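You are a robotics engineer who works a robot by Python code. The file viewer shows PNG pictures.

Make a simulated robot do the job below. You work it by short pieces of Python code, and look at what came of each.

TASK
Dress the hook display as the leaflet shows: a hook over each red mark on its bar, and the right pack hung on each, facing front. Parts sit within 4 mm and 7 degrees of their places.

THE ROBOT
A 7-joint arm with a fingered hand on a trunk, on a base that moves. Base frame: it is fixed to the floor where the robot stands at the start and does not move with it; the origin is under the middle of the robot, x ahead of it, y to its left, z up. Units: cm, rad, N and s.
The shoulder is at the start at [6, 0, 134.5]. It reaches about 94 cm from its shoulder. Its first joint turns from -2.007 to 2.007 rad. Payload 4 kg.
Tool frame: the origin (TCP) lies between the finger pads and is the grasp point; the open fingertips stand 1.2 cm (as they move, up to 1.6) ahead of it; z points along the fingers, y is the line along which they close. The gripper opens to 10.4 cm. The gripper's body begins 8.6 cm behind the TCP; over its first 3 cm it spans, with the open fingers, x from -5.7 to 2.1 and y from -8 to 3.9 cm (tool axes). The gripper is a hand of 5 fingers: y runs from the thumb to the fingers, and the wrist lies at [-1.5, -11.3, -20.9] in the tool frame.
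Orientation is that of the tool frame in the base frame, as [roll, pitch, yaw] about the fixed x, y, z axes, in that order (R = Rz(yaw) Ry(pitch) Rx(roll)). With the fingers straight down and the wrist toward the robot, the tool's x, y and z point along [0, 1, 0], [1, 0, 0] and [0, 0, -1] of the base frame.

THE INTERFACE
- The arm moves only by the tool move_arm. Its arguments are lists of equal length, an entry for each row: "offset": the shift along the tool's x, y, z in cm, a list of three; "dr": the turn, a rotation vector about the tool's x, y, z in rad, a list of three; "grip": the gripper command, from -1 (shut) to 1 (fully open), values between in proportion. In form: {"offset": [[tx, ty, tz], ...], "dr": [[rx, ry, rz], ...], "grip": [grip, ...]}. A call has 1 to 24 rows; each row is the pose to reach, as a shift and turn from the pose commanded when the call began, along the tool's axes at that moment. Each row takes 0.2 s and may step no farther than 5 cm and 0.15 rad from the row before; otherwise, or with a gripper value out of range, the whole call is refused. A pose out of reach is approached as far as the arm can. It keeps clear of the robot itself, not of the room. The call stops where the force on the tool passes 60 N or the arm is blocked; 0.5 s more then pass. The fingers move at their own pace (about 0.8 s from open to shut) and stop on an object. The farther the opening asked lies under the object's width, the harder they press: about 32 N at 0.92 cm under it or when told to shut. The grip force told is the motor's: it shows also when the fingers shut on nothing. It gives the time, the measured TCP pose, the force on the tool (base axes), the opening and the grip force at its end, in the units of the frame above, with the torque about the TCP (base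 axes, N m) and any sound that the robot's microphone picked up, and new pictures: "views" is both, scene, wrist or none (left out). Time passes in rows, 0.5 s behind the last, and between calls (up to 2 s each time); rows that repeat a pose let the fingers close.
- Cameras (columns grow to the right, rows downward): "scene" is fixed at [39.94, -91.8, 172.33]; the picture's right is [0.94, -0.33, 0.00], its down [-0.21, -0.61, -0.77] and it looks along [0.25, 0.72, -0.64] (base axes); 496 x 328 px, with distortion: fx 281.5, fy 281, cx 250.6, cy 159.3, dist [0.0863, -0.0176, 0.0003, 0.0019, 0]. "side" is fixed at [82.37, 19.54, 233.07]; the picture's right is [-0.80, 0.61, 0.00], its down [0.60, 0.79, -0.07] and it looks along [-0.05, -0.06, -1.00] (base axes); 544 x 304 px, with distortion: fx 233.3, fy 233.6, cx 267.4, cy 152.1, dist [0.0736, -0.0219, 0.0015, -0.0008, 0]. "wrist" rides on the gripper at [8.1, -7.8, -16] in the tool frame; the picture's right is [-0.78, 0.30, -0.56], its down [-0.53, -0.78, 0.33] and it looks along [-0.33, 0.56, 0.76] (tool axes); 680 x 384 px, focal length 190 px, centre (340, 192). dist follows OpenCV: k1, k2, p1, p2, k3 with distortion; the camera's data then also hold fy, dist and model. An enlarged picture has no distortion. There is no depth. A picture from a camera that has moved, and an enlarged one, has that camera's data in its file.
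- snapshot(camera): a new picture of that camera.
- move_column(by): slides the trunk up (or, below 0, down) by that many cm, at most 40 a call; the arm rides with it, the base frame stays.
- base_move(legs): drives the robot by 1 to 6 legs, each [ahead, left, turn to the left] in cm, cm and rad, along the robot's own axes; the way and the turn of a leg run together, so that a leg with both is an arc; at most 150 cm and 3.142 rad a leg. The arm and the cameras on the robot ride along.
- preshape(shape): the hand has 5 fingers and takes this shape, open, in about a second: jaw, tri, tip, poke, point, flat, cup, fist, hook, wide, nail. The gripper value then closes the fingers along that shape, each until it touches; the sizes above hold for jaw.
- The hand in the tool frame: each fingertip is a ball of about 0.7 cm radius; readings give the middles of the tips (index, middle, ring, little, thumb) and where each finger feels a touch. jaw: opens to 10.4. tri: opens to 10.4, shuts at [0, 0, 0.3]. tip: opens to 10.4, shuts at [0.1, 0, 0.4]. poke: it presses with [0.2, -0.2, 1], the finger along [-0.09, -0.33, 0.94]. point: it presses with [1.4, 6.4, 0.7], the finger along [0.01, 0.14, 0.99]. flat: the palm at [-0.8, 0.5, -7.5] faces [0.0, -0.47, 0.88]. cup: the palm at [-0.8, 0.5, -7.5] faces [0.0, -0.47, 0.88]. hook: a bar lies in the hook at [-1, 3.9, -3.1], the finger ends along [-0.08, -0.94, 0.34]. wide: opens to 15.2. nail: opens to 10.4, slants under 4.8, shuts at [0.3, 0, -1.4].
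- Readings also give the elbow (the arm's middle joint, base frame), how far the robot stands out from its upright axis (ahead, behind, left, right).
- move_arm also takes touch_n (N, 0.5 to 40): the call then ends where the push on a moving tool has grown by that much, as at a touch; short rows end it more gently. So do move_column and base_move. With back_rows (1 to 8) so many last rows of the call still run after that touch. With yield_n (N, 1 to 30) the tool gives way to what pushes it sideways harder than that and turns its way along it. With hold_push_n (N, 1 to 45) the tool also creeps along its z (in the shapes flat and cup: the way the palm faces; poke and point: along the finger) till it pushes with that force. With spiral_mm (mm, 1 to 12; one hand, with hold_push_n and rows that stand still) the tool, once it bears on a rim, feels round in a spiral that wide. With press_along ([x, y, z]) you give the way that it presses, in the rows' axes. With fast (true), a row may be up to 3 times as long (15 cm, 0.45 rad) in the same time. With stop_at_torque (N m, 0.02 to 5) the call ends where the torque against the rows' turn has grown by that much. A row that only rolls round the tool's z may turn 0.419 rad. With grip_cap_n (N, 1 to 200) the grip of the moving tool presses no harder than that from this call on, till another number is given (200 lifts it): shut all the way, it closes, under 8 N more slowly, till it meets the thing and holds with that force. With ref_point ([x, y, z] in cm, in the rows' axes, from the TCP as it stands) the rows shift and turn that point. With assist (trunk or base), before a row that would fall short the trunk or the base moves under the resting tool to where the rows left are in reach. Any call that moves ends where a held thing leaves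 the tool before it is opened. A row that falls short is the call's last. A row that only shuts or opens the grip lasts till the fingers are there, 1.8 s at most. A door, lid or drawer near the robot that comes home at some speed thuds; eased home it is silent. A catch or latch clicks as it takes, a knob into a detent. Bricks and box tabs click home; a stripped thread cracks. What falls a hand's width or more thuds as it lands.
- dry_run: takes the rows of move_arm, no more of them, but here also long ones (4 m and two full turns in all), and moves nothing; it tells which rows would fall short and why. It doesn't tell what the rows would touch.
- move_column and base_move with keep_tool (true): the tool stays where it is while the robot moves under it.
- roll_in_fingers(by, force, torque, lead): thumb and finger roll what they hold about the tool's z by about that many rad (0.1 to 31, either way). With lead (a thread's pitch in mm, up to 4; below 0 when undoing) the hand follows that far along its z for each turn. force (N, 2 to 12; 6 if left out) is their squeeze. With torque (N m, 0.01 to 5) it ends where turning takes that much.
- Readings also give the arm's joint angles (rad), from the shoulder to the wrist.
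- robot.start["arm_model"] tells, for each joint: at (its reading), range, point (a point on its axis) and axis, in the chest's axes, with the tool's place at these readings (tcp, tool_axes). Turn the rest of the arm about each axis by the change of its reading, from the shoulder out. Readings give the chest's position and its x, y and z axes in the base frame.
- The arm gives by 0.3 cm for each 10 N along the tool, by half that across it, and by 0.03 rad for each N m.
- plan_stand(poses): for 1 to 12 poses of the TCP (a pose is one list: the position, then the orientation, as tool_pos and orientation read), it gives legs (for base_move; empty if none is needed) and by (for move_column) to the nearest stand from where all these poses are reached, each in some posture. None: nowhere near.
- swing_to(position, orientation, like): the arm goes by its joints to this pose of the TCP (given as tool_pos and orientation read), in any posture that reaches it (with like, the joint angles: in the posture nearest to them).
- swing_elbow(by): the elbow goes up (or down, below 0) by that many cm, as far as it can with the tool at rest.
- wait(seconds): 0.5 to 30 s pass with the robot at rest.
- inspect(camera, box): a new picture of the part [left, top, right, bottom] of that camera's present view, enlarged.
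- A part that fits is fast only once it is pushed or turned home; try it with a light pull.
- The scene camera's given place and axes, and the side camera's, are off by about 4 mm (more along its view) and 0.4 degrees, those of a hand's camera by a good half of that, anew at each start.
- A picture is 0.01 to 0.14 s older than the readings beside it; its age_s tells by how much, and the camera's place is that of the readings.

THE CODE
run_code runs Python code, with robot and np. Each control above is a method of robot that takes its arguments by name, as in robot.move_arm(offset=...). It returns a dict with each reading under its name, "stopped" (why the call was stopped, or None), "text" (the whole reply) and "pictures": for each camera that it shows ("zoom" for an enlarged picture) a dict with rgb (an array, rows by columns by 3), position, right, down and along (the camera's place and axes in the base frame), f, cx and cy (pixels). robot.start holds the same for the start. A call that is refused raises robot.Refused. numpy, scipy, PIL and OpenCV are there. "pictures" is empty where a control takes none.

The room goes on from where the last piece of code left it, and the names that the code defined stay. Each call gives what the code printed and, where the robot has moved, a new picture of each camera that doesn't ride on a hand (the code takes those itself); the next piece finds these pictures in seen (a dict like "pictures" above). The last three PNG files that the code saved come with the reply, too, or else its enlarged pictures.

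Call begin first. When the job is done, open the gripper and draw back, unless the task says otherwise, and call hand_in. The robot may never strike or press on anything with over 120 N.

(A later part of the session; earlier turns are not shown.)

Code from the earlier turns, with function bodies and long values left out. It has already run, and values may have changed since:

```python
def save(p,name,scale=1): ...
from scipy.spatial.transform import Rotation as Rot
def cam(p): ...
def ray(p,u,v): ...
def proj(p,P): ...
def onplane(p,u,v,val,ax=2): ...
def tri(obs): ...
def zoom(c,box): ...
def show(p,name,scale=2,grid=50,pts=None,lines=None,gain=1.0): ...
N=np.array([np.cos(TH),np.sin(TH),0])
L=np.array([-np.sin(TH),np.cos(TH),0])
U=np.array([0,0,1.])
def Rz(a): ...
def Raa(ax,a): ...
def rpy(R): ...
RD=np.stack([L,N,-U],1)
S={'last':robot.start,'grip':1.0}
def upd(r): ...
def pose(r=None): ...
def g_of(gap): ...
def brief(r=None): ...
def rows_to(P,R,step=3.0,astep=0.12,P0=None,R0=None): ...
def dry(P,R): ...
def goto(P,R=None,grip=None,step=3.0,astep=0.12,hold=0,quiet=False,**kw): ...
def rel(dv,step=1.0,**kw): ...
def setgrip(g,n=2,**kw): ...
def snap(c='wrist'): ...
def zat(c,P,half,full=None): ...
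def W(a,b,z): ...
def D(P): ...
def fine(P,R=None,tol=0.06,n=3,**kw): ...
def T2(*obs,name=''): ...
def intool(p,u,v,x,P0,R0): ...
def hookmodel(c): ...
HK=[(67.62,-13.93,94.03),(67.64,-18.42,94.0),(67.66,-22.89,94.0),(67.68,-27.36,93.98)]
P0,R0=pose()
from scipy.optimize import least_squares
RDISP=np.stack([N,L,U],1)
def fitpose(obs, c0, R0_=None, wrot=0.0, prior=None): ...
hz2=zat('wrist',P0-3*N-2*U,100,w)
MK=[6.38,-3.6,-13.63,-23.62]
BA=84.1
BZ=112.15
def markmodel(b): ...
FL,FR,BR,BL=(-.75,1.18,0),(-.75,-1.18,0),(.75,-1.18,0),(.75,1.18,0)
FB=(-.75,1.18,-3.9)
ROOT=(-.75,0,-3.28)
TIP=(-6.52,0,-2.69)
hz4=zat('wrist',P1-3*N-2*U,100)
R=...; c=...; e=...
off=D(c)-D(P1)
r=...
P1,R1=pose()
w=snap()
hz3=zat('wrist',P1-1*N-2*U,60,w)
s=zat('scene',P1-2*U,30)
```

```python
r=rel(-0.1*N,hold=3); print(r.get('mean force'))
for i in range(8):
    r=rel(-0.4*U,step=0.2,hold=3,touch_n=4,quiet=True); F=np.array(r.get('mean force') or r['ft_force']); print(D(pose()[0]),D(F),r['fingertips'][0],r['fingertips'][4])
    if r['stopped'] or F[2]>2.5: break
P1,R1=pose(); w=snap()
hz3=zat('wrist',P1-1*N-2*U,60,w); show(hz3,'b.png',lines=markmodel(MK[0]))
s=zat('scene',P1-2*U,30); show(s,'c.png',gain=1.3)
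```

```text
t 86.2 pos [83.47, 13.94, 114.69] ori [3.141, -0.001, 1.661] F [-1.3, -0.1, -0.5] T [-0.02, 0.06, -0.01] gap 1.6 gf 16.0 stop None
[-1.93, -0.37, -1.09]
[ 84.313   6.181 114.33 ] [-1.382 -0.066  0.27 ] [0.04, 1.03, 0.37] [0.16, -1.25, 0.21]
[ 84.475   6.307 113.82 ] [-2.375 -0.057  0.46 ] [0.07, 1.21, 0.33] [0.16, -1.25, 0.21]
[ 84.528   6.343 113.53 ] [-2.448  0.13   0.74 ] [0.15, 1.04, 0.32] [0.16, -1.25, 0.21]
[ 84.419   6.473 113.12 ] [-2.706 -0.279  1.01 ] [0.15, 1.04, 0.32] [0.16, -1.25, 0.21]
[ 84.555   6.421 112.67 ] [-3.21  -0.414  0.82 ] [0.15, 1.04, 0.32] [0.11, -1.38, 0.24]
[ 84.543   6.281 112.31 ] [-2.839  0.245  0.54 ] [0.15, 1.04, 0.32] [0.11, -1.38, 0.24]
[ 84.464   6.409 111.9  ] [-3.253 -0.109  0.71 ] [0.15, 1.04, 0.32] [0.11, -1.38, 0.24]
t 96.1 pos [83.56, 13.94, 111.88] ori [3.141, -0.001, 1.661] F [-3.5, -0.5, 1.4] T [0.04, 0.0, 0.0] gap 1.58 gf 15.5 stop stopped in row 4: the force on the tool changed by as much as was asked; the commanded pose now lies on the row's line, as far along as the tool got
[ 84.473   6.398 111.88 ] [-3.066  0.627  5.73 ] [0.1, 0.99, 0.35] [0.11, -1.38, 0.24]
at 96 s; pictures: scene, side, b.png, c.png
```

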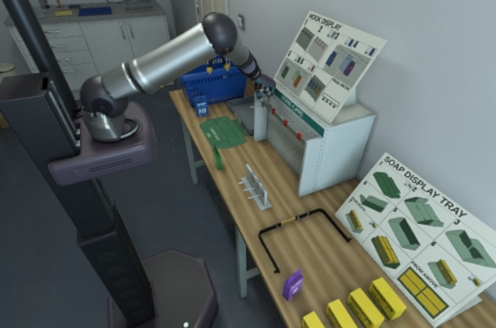

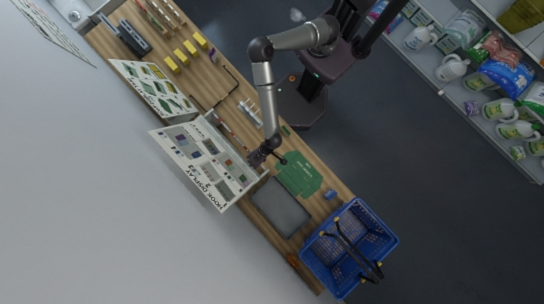

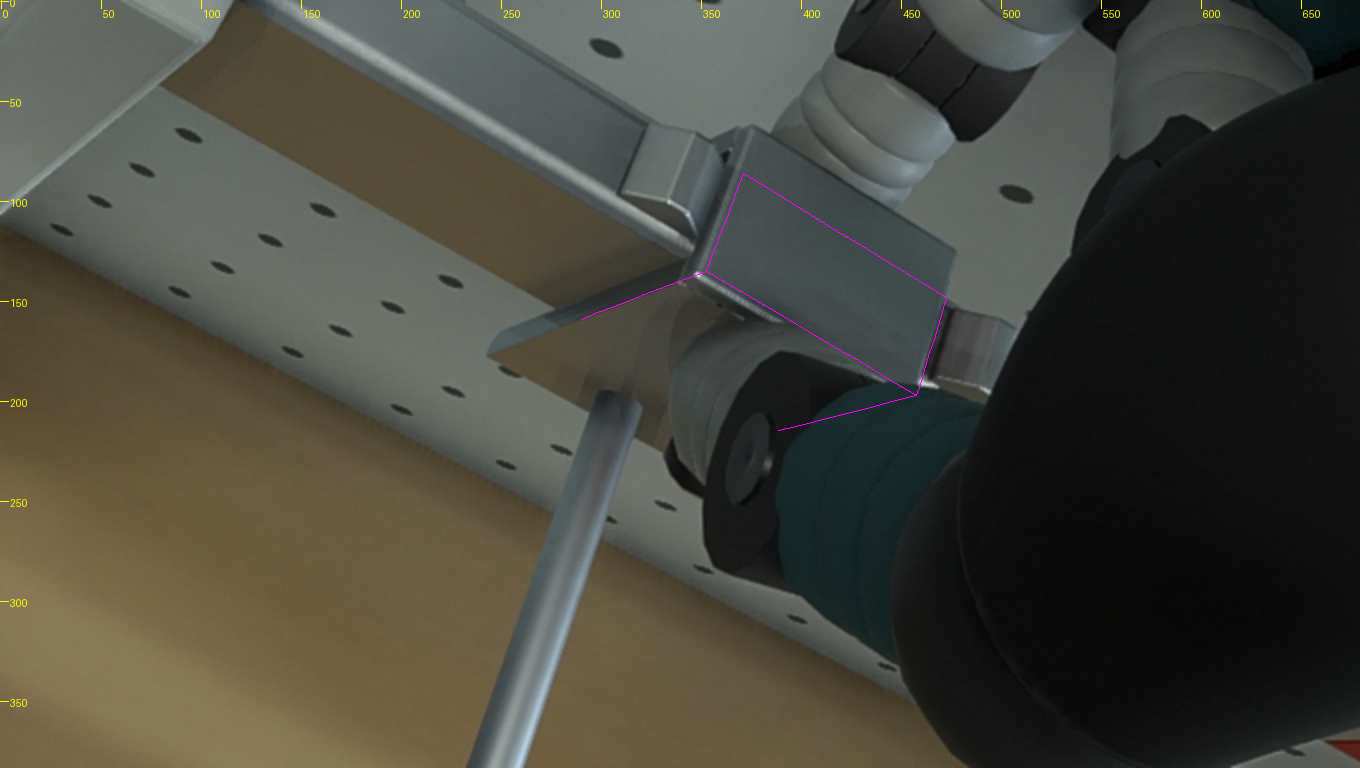

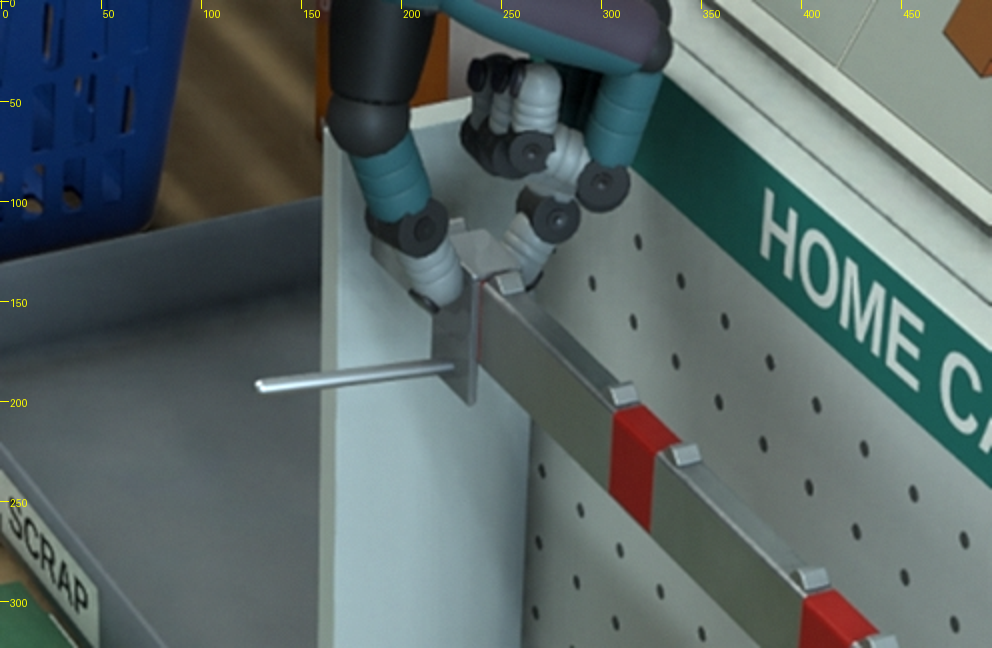

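```python
r=rel(-0.15*N,hold=2)
r=setgrip(g_of(2.7),n=3)
r=rel(3*U,step=0.7,touch_n=4)
r=rel(3*U-2*N,step=1.5)
P1,R1=pose(); w=snap()
hz3=zat('wrist',W(BA-2,MK[0],BZ-1),70,w); show(hz3,'a.png',lines=hookmodel((BA,MK[0],BZ+.2)))
def over_hook(i):
    a,b,z=HK[i]
    goto(W(68,b+3,116),RD,quiet=True,grip=g_of(3.2))
    goto(W(a,b,100),RD,quiet=True)
    r=fine(W(a+.05,b,96.5),RD)
    P0,R0=pose(); w=snap()
    hz=zat('wrist',W(66.5,b,94),65,w); show(hz,'b.png',lines=hookmodel(HK[i]),pts=[P0+R0@np.array(f) for f in r['fingertips']])
    return hz
hz=over_hook(1)
```

```text
t 96.7 pos [83.54, 13.9, 111.89] ori [3.139, -0.001, 1.661] F [-0.8, 0.4, -0.2] T [0.01, -0.03, 0.02] gap 1.58 gf 16.5 stop None
t 98.6 pos [83.43, 13.86, 111.76] ori [3.141, -0.001, 1.661] F [0.2, 0.5, -0.3] T [-0.01, 0.0, -0.02] gap 2.89 gf 0.1 stop None
t 100.5 pos [83.5, 14.0, 115.07] ori [3.141, -0.001, 1.661] F [-0.9, -0.6, 0.8] T [-0.02, 0.02, 0.02] gap 2.9 gf 0.0 stop None
t 101.5 pos [81.2, 13.83, 117.89] ori [3.139, -0.001, 1.661] F [-0.1, 1.0, 0.9] T [-0.01, -0.01, 0.02] gap 2.9 gf 0.0 stop None
at D [ 67.687 -18.368  96.32 ] err [-0.003  0.052 -0.18 ] rot err [-0.002 -0.005  0.006] F [-0.4, 0.9, 0.8] gap 3.28 stop None
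at 109 s; pictures: scene, side, a.png, b.png
```

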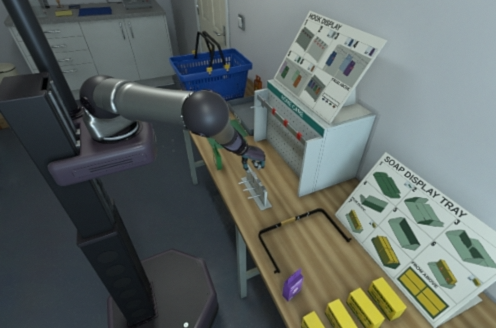

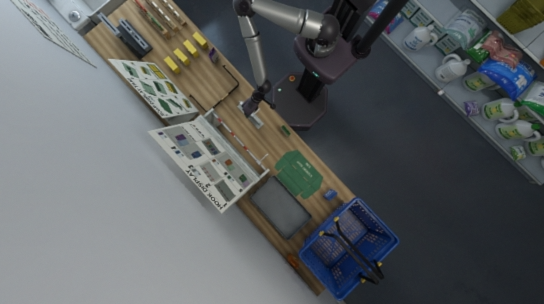

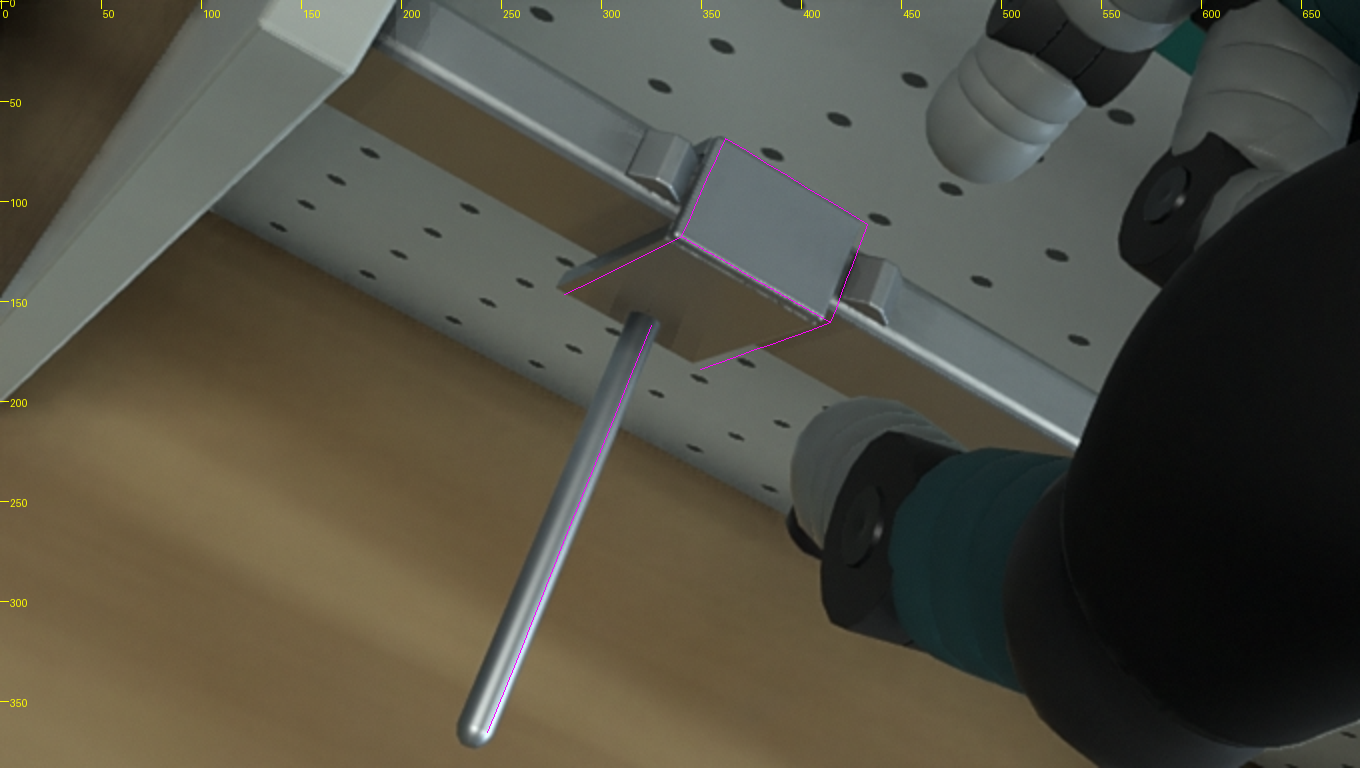

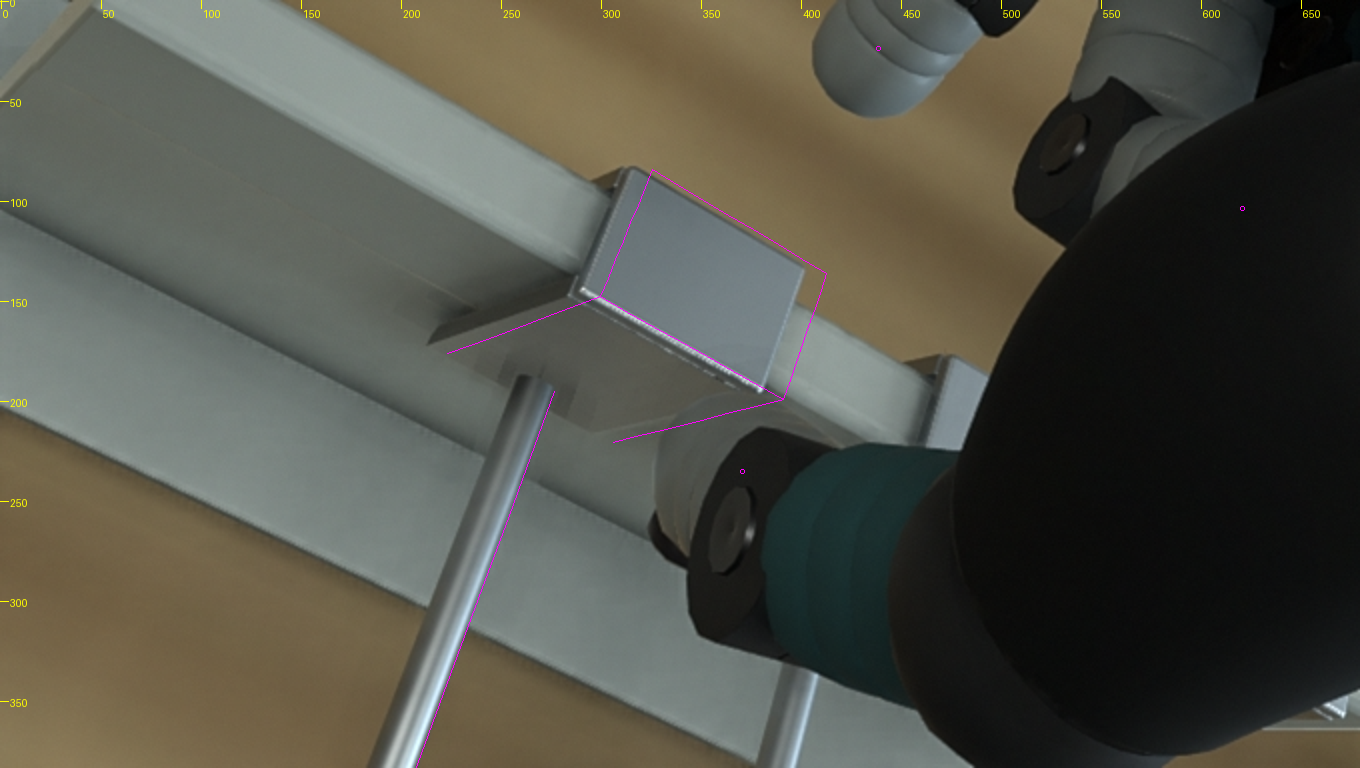

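```python
def take_hook(dl=0.0,da=0.0,dz=-2.95):
    r=rel(dl*L+da*N+dz*U,step=0.7,touch_n=4)
    if r['stopped']: return False
    r=setgrip(g_of(2.0))
    r=setgrip(-1,n=4,grip_cap_n=16); print(r['fingertips'],r.get('touch'),r.get('mean force'))
    if not 1.4<r['finger_gap']<1.9: return False
    for d,st in((.5,.25),(2,.4),(3,.6)):
        r=rel(d*U,step=st,touch_n=6)
        if r['stopped']: return False
    return True
def to_mark(i):
    goto(W(70,(D(pose()[0])[1]+MK[i])/2,118),RD,quiet=True)
    r=fine(W(83.6,MK[i]-.05,117.3),RD,n=1); print(r['joint angles'],r['fingertips'])
    P1,R1=pose(); w=snap()
    hz=zat('wrist',P1-3*N-2*U,100,w); show(hz,'a.png',lines=markmodel(MK[i]))
    s=zat('scene',P1-2*U,30); show(s,'b.png',gain=1.3)
    return hz
if take_hook(dl=0.1): hz=to_mark(1)
```

```text
t 111.2 pos [69.01, -12.29, 93.3] ori [3.14, 0.005, 1.655] F [0.3, 0.3, -0.1] T [-0.03, 0.02, 0.0] gap 3.28 gf 0.0 stop None
t 112.9 pos [69.04, -12.27, 93.3] ori [3.14, 0.005, 1.655] F [0.8, -0.1, 0.0] T [-0.01, 0.01, 0.0] gap 1.69 gf 2.0 stop None
t 114.1 pos [69.03, -12.26, 93.26] ori [3.14, 0.005, 1.655] F [1.5, -0.1, -0.7] T [-0.05, 0.0, 0.01] gap 1.65 gf 16.1 stop None
[[0.06, 1.3, 0.27], [-0.86, -0.19, -5.75], [-2.52, -0.32, -6.47], [-3.73, -0.65, -6.98], [0.11, -1.22, 0.18]] [[0.1, 0.88, 0.34], None, None, None, [0.07, -0.74, 0.19]] [0.78, 0.23, -0.08]
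t 114.9 pos [69.14, -12.24, 93.7] ori [3.14, 0.005, 1.655] F [1.6, -0.3, -0.3] T [-0.01, 0.01, 0.02] gap 1.65 gf 16.5 stop None
t 116.4 pos [69.17, -12.2, 95.77] ori [3.14, 0.005, 1.655] F [-0.5, -0.1, -0.5] T [-0.02, -0.03, 0.02] gap 1.65 gf 16.3 stop None
t 118.1 pos [69.21, -12.1, 98.91] ori [3.14, 0.005, 1.655] F [-0.6, 0.0, -0.8] T [0.05, -0.03, -0.01] gap 1.65 gf 16.4 stop None
at D [ 83.464  -3.592 117.27 ] err [-0.136  0.058 -0.03 ] rot err [-0.002 -0.003  0.001] F [-0.1, -0.2, -0.9] gap 1.66 stop None
[0.489, 1.005, 1.052, 1.623, 1.478, -0.771, -1.876] [[0.06, 1.3, 0.27], [-0.86, -0.19, -5.75], [-2.52, -0.32, -6.47], [-3.73, -0.65, -6.98], [0.11, -1.22, 0.18]]
at 123 s; pictures: scene, side, a.png, b.png
```

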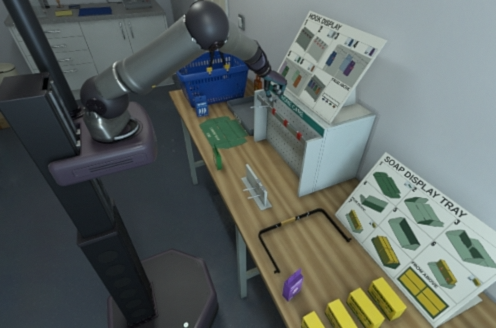

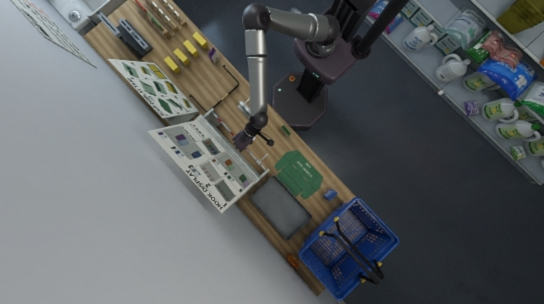

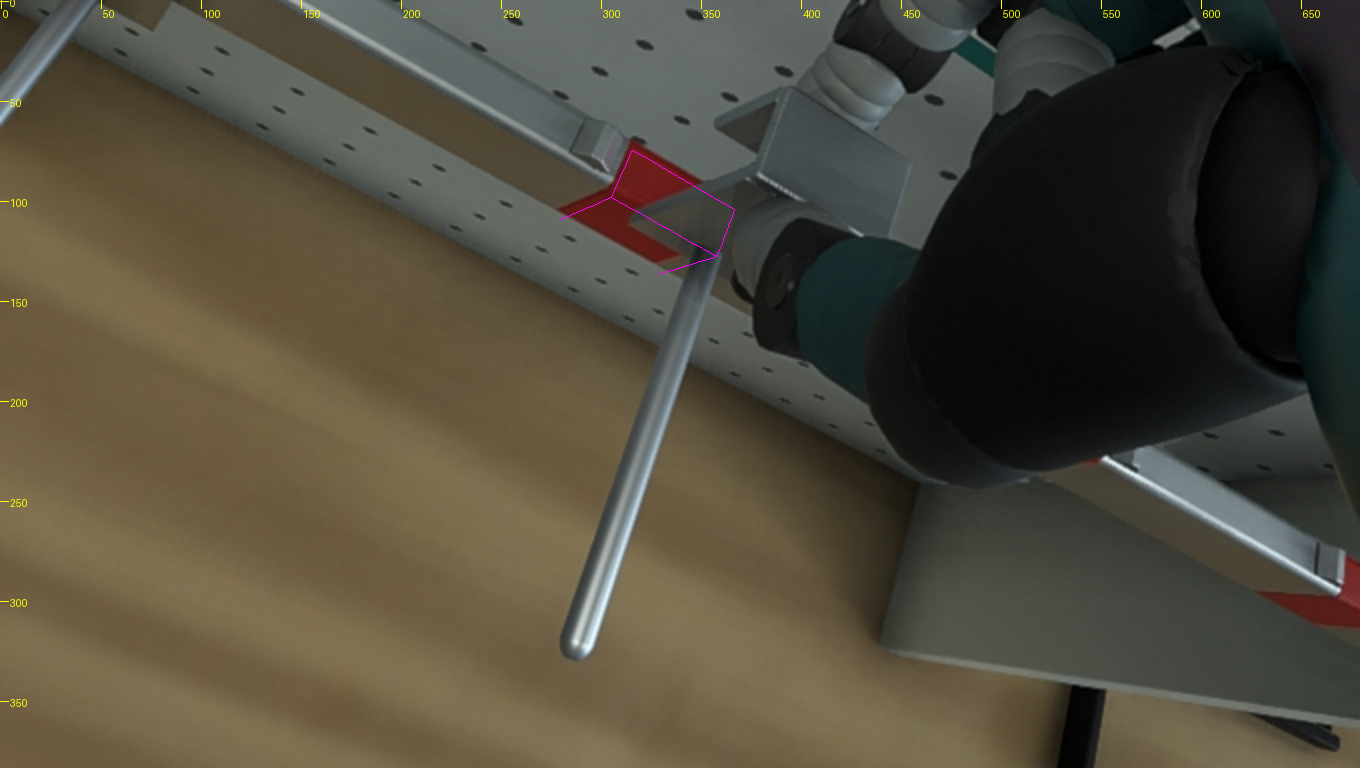

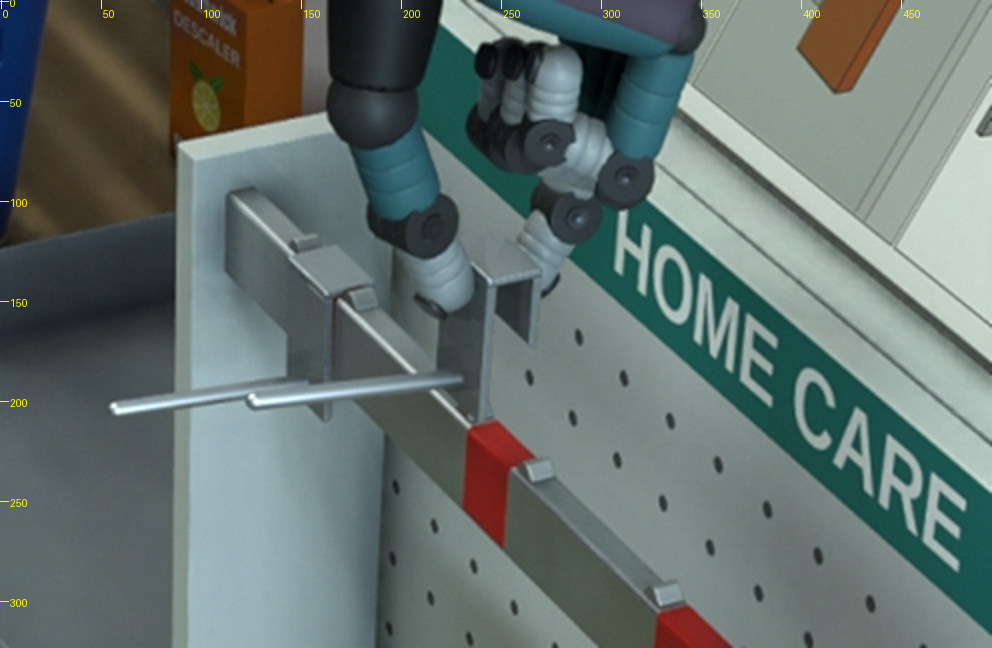

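```python
def hook_offset(hz,hp,mp,i):
    P1,R1=pose()
    c,R,e=fitpose([(hz,m,*q) for m,q in zip((BL,BR,FL,FB,ROOT,TIP),hp)],P1)
    print('hook',D(c),'tool',R1.T@(c-P1),Rot.from_matrix(RDISP.T@R).as_rotvec(),np.abs(e).max())
    # mark: back-left top, front-left top, front-left bottom
    ms=[D(onplane(hz,u/2-.25,v/2-.25,z))-[da,1.15,0] for (u,v),z,da in zip(mp,(BZ,BZ,BZ-2.3),(.48,-.48,-.48))]
    m=np.mean(ms,0); m[2]=BZ; print('mark',np.array(ms))
    return m-D(c)
def feel(dv):
    r=rel(W(dv[0]-.45,dv[1],0),step=0.5); r=rel((dv[2]+2.9)*U,step=.7,touch_n=3)
    if r['stopped']: return False
    for k in range(9):
        r=rel(0.12*N,hold=3,quiet=True); print(D(pose()[0]),r.get('mean force'))
        if np.array(r['mean force'])@N<-0.6: break
    P1,R1=pose(); w=snap()
    hz3=zat('wrist',P1-1*N-2*U,60,w); show(hz3,'a.png')
    s=zat('scene',P1-2*U,30); show(s,'b.png',gain=1.3)
    return True
dv=hook_offset(hz,[(790,86),(911,160),(753,177),(628,222),(706,254),(578,641)],[(632,138),(611,186),(558,210)],1); print(dv)
feel(dv)
```

```text
hook [ 83.471  -3.53  117.865] tool [ 0.06   0.008 -0.596] [0.014 0.009 0.007] 1.6327954498933934
mark [[ 84.295  -3.506 112.15 ]
 [ 84.274  -3.516 112.15 ]
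 [ 84.237  -3.492 109.85 ]]
[ 0.798  0.025 -5.715]
t 123.5 pos [83.63, 4.0, 117.28] ori [3.14, 0.003, 1.66] F [-0.9, -0.2, -1.0] T [0.0, 0.01, -0.01] gap 1.66 gf 15.8 stop None
t 125.2 pos [83.88, 3.85, 114.45] ori [3.14, 0.003, 1.66] F [0.7, 0.0, 0.0] T [-0.01, -0.01, 0.01] gap 1.66 gf 16.8 stop None
[ 84.003  -3.63  114.41 ] [-0.29, -0.16, -0.16]
[ 83.98   -3.769 114.42 ] [0.2, -0.01, -0.45]
[ 83.99  -3.77 114.42] [-0.16, -0.2, -0.6]
[ 84.213  -3.629 114.37 ] [-0.16, -0.22, -0.3]
[ 84.423  -3.759 114.39 ] [-0.04, 0.34, -0.17]
[ 84.535  -3.628 114.53 ] [-1.33, -0.22, -0.56]
at 131 s; pictures: scene, side, a.png, b.png
```

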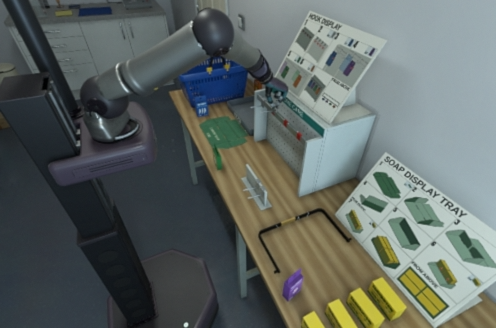

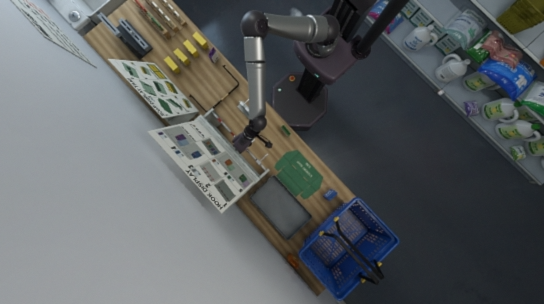

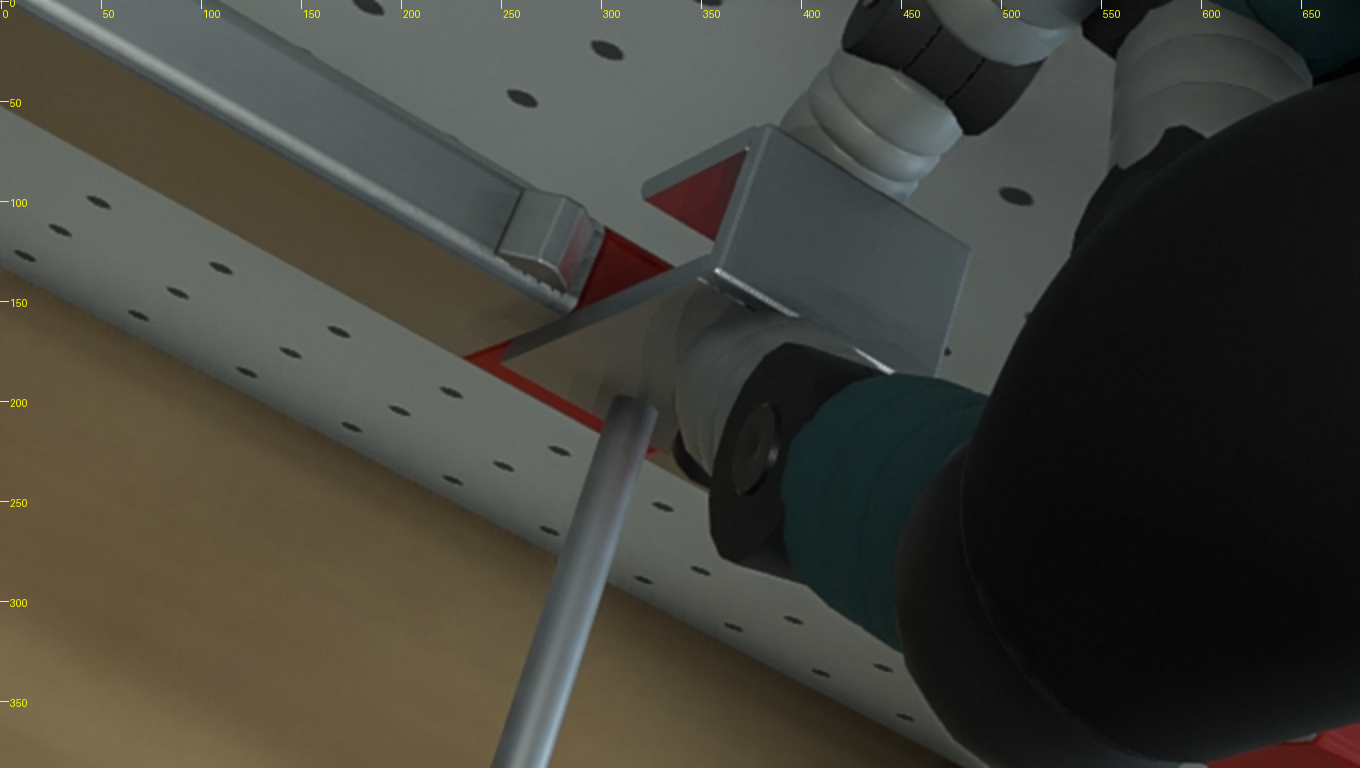

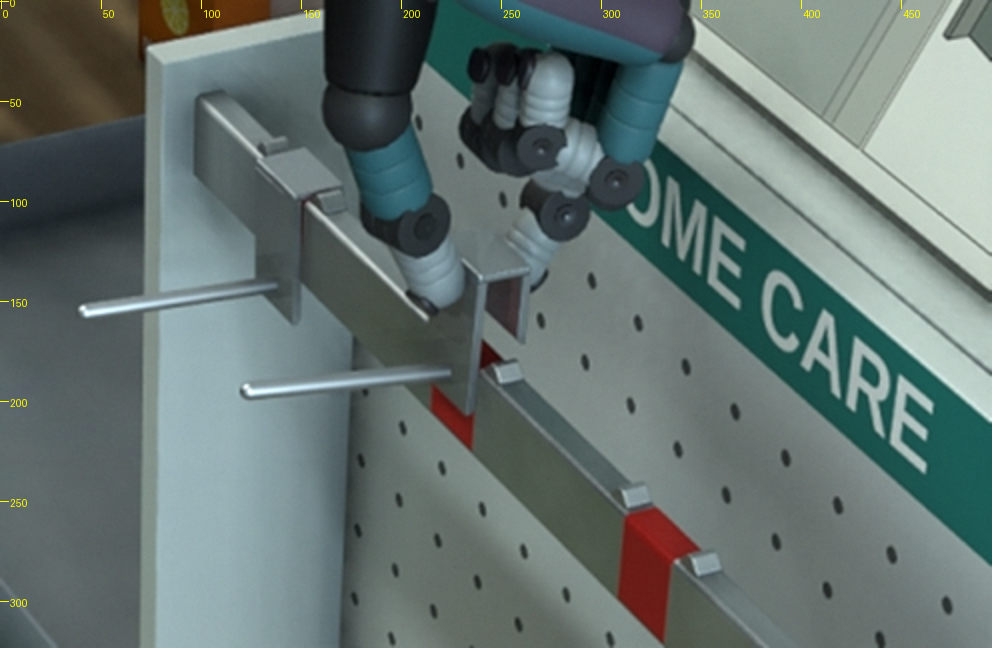

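```python
def seat(i,dl=0.0):
    r=rel(-0.12*N+dl*L,hold=2)
    for k in range(9):
        r=rel(-0.4*U,step=0.2,hold=3,touch_n=4,quiet=True); F=np.array(r.get('mean force') or r['ft_force']); print(D(pose()[0]),D(F))
        if r['stopped'] or F[2]>2.5: break
    z=pose()[0][2]
    if not z<112.05:
        s=zat('scene',pose()[0]-2*U,30); show(s,'b.png',gain=1.3); return False
    r=rel(-0.1*N,hold=2)
    r=setgrip(g_of(2.7),n=3)
    r=rel(3*U,step=0.7,touch_n=4)
    r=rel(3*U-2*N,step=1.5)
    hz3=zat('wrist',W(BA-2,MK[i],BZ-1),70); show(hz3,'a.png',lines=hookmodel((BA,MK[i],BZ+.2)))
    return True
if seat(1): hz=over_hook(2)
```

```text
t 131.2 pos [84.5, 3.95, 114.54] ori [3.141, 0.003, 1.66] F [-1.4, -0.1, -1.3] T [-0.04, 0.06, 0.06] gap 1.66 gf 16.7 stop None
[ 84.351  -3.662 114.1  ] [-1.431  0.279  0.21 ]
[ 84.378  -3.694 113.73 ] [-1.671  0.06   0.29 ]
[ 84.37   -3.784 113.26 ] [-1.34  -0.271  0.25 ]
[ 84.36   -3.673 112.76 ] [-1.388  0.195  0.01 ]
[ 84.391  -3.665 112.33 ] [-2.369 -0.219  0.5  ]
[ 84.337  -3.711 112.06 ] [-1.537  0.098 -0.2  ]
t 139.8 pos [84.27, 3.83, 111.93] ori [3.14, 0.003, 1.66] F [0.1, 0.2, 0.2] T [-0.04, 0.01, -0.01] gap 1.58 gf 16.0 stop stopped in row 4: the force on the tool changed by as much as was asked; the commanded pose now lies on the row's line, as far along as the tool got
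[ 84.274  -3.735 111.93 ] [-0.704 -0.017  4.22 ]
t 140.5 pos [84.26, 3.83, 111.94] ori [3.14, 0.003, 1.66] F [0.6, 0.0, 0.3] T [0.01, -0.02, 0.02] gap 1.58 gf 15.8 stop None
t 142.4 pos [84.26, 3.84, 111.92] ori [3.14, 0.003, 1.66] F [0.6, 0.2, -0.3] T [0.0, 0.01, 0.01] gap 2.63 gf 0.1 stop None
t 144.1 pos [84.23, 3.91, 114.74] ori [3.14, 0.003, 1.66] F [-0.4, 0.0, 0.2] T [0.0, 0.03, -0.01] gap 2.63 gf 0.2 stop None
t 145.2 pos [82.33, 3.67, 117.81] ori [3.138, 0.003, 1.66] F [-1.0, 0.2, 0.0] T [-0.02, -0.01, 0.0] gap 2.63 gf 0.1 stop None
at D [ 67.455 -22.725  96.61 ] err [-0.255  0.165  0.11 ] rot err [-0.003 -0.002  0.007] F [0.6, -0.6, -0.2] gap 3.06 stop None
at 153 s; pictures: scene, side, a.png, b.png
```

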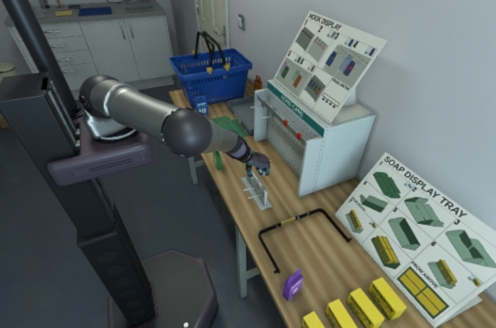

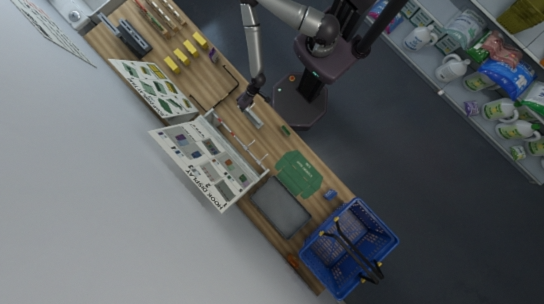

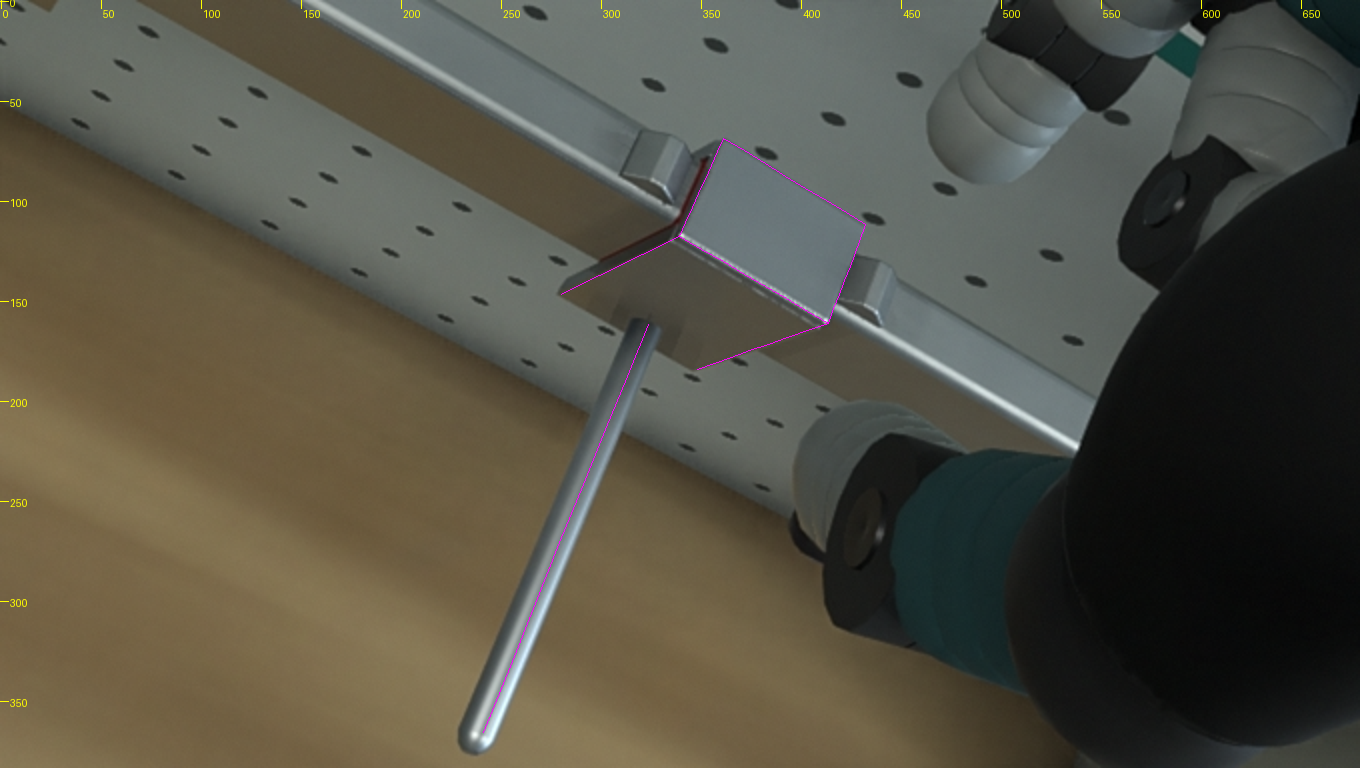

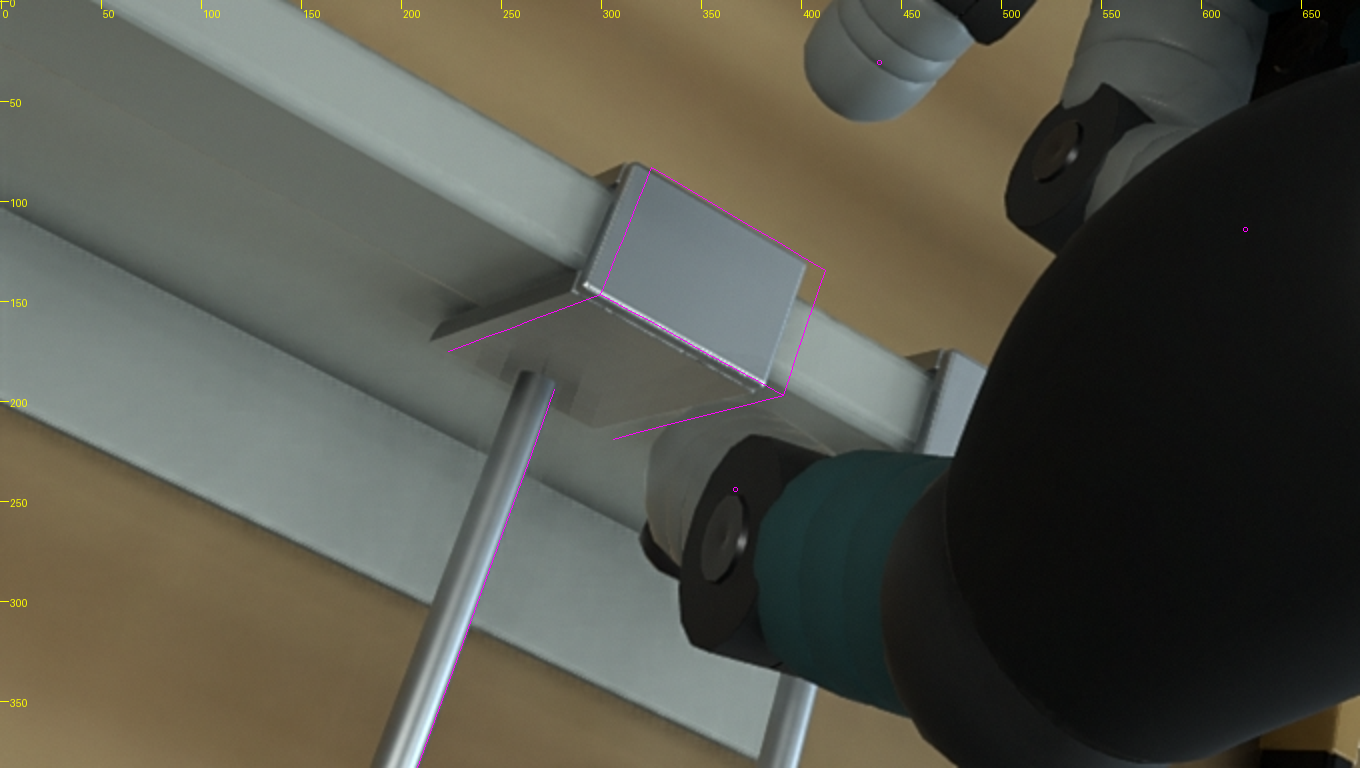

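```python
if take_hook(dl=0.0,da=0.25,dz=-3.2): hz=to_mark(2)
```

```text
t 154.5 pos [69.54, -16.62, 93.38] ori [3.139, 0.002, 1.654] F [0.0, -0.6, 0.0] T [0.01, 0.01, 0.02] gap 3.06 gf 0.1 stop None
t 155.6 pos [69.54, -16.61, 93.38] ori [3.139, 0.002, 1.654] F [-0.2, -0.5, -0.2] T [-0.02, 0.0, 0.03] gap 2.08 gf 0.0 stop None
t 157.7 pos [69.56, -16.61, 93.39] ori [3.137, 0.002, 1.65] F [0.8, -1.6, 0.2] T [-0.03, -0.04, -0.07] gap 1.25 gf 16.2 stop None
[[0.51, 1.29, 0.45], [-0.9, -0.23, -5.92], [-2.49, -0.67, -6.53], [-3.73, -0.63, -7.01], [0.2, -1.1, 0.29]] [[0.51, 0.86, 0.47], None, None, None, [0.22, -0.67, 0.29]] [0.68, -1.19, -0.01]
at 158 s; pictures: scene, side
```

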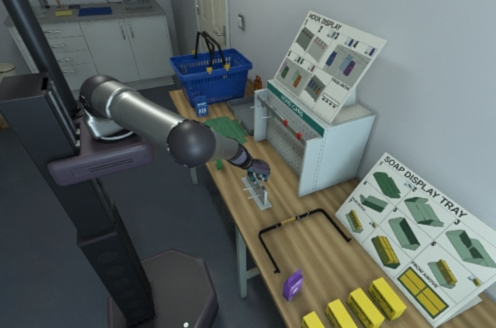

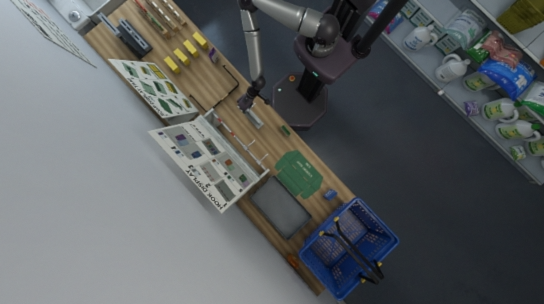

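```python
P0,R0=pose(); r=S['last']
hz=zat('wrist',W(66.5,HK[2][1],93),65); show(hz,'a.png',lines=hookmodel(HK[2]),pts=[P0+R0@np.array(f) for f in r['fingertips']])
s=zat('scene',P0,30); show(s,'b.png',gain=1.3)
```

```text
at 158 s; pictures: a.png, b.png
```

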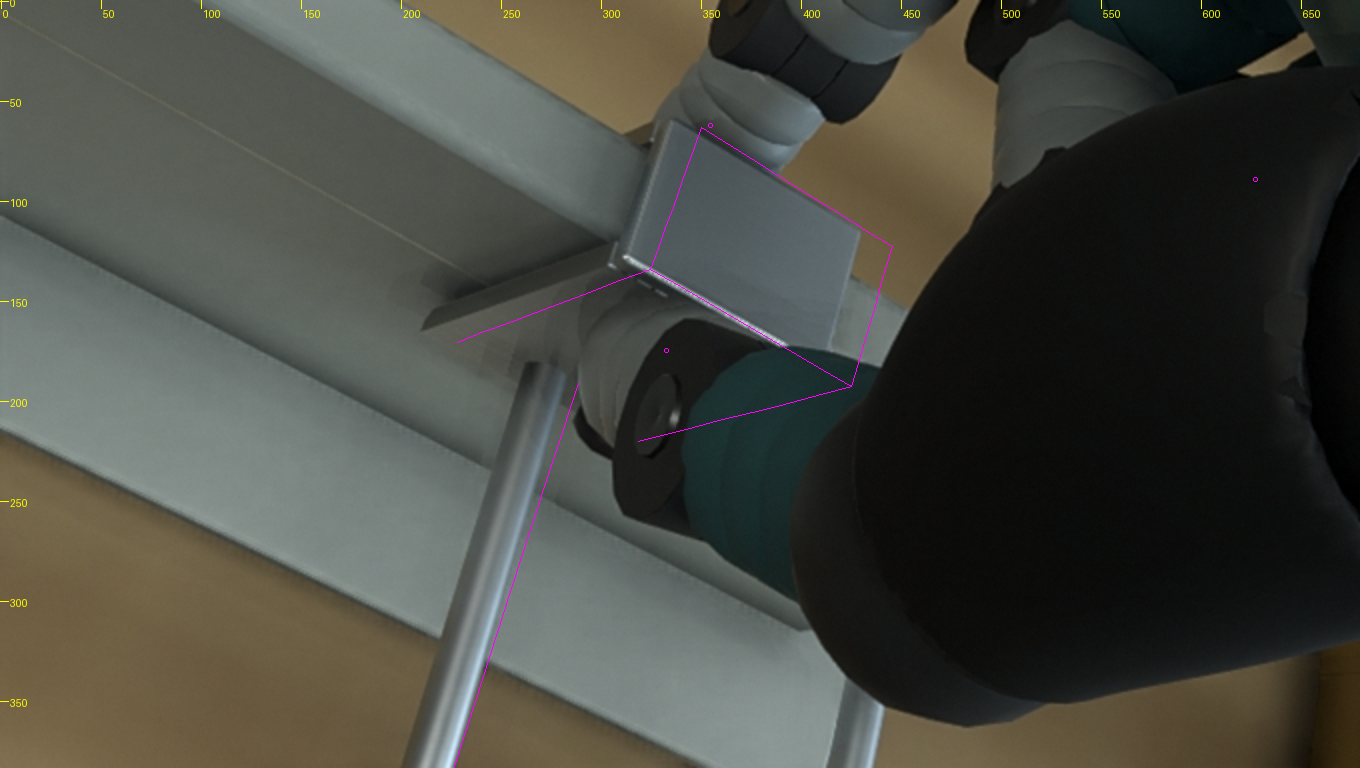

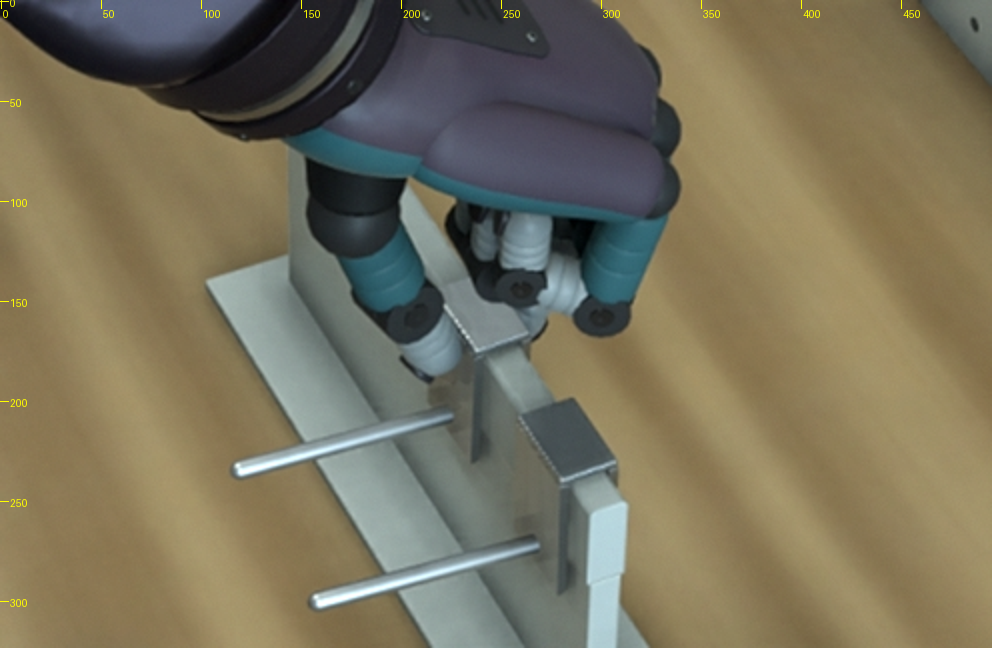

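```python
ok=True
for d,st in((.5,.25),(2,.4),(3,.6)):
    r=rel(d*U,step=st,touch_n=6)
    if r['stopped']: ok=False;break
if ok: hz=to_mark(2)
```

```text
t 158.7 pos [69.53, -16.68, 93.89] ori [3.141, 0.001, 1.652] F [0.4, -0.6, -2.0] T [0.0, -0.02, -0.03] gap 1.24 gf 16.1 stop None
t 160.2 pos [69.52, -16.44, 95.86] ori [3.141, 0.001, 1.652] F [-1.1, -0.4, -0.7] T [0.02, 0.01, 0.0] gap 1.22 gf 16.0 stop None
t 162.0 pos [69.56, -16.46, 98.89] ori [3.141, 0.001, 1.653] F [-0.5, -0.6, 0.5] T [-0.01, -0.01, -0.02] gap 1.22 gf 16.1 stop None
at D [ 83.66 -13.69 117.15] err [ 0.06 -0.01 -0.15] rot err [ 0.001 -0.002 -0.   ] F [-0.3, 0.2, -1.1] gap 1.07 stop None
[0.707, 0.997, 1.052, 1.651, 1.548, -0.651, -2.082] [[0.01, 1.35, 0.38], [-0.9, -0.23, -5.92], [-2.48, -0.41, -6.51], [-3.77, -0.48, -6.99], [-0.03, -1.19, 0.33]]
at 167 s; pictures: scene, side, a.png, b.png
```

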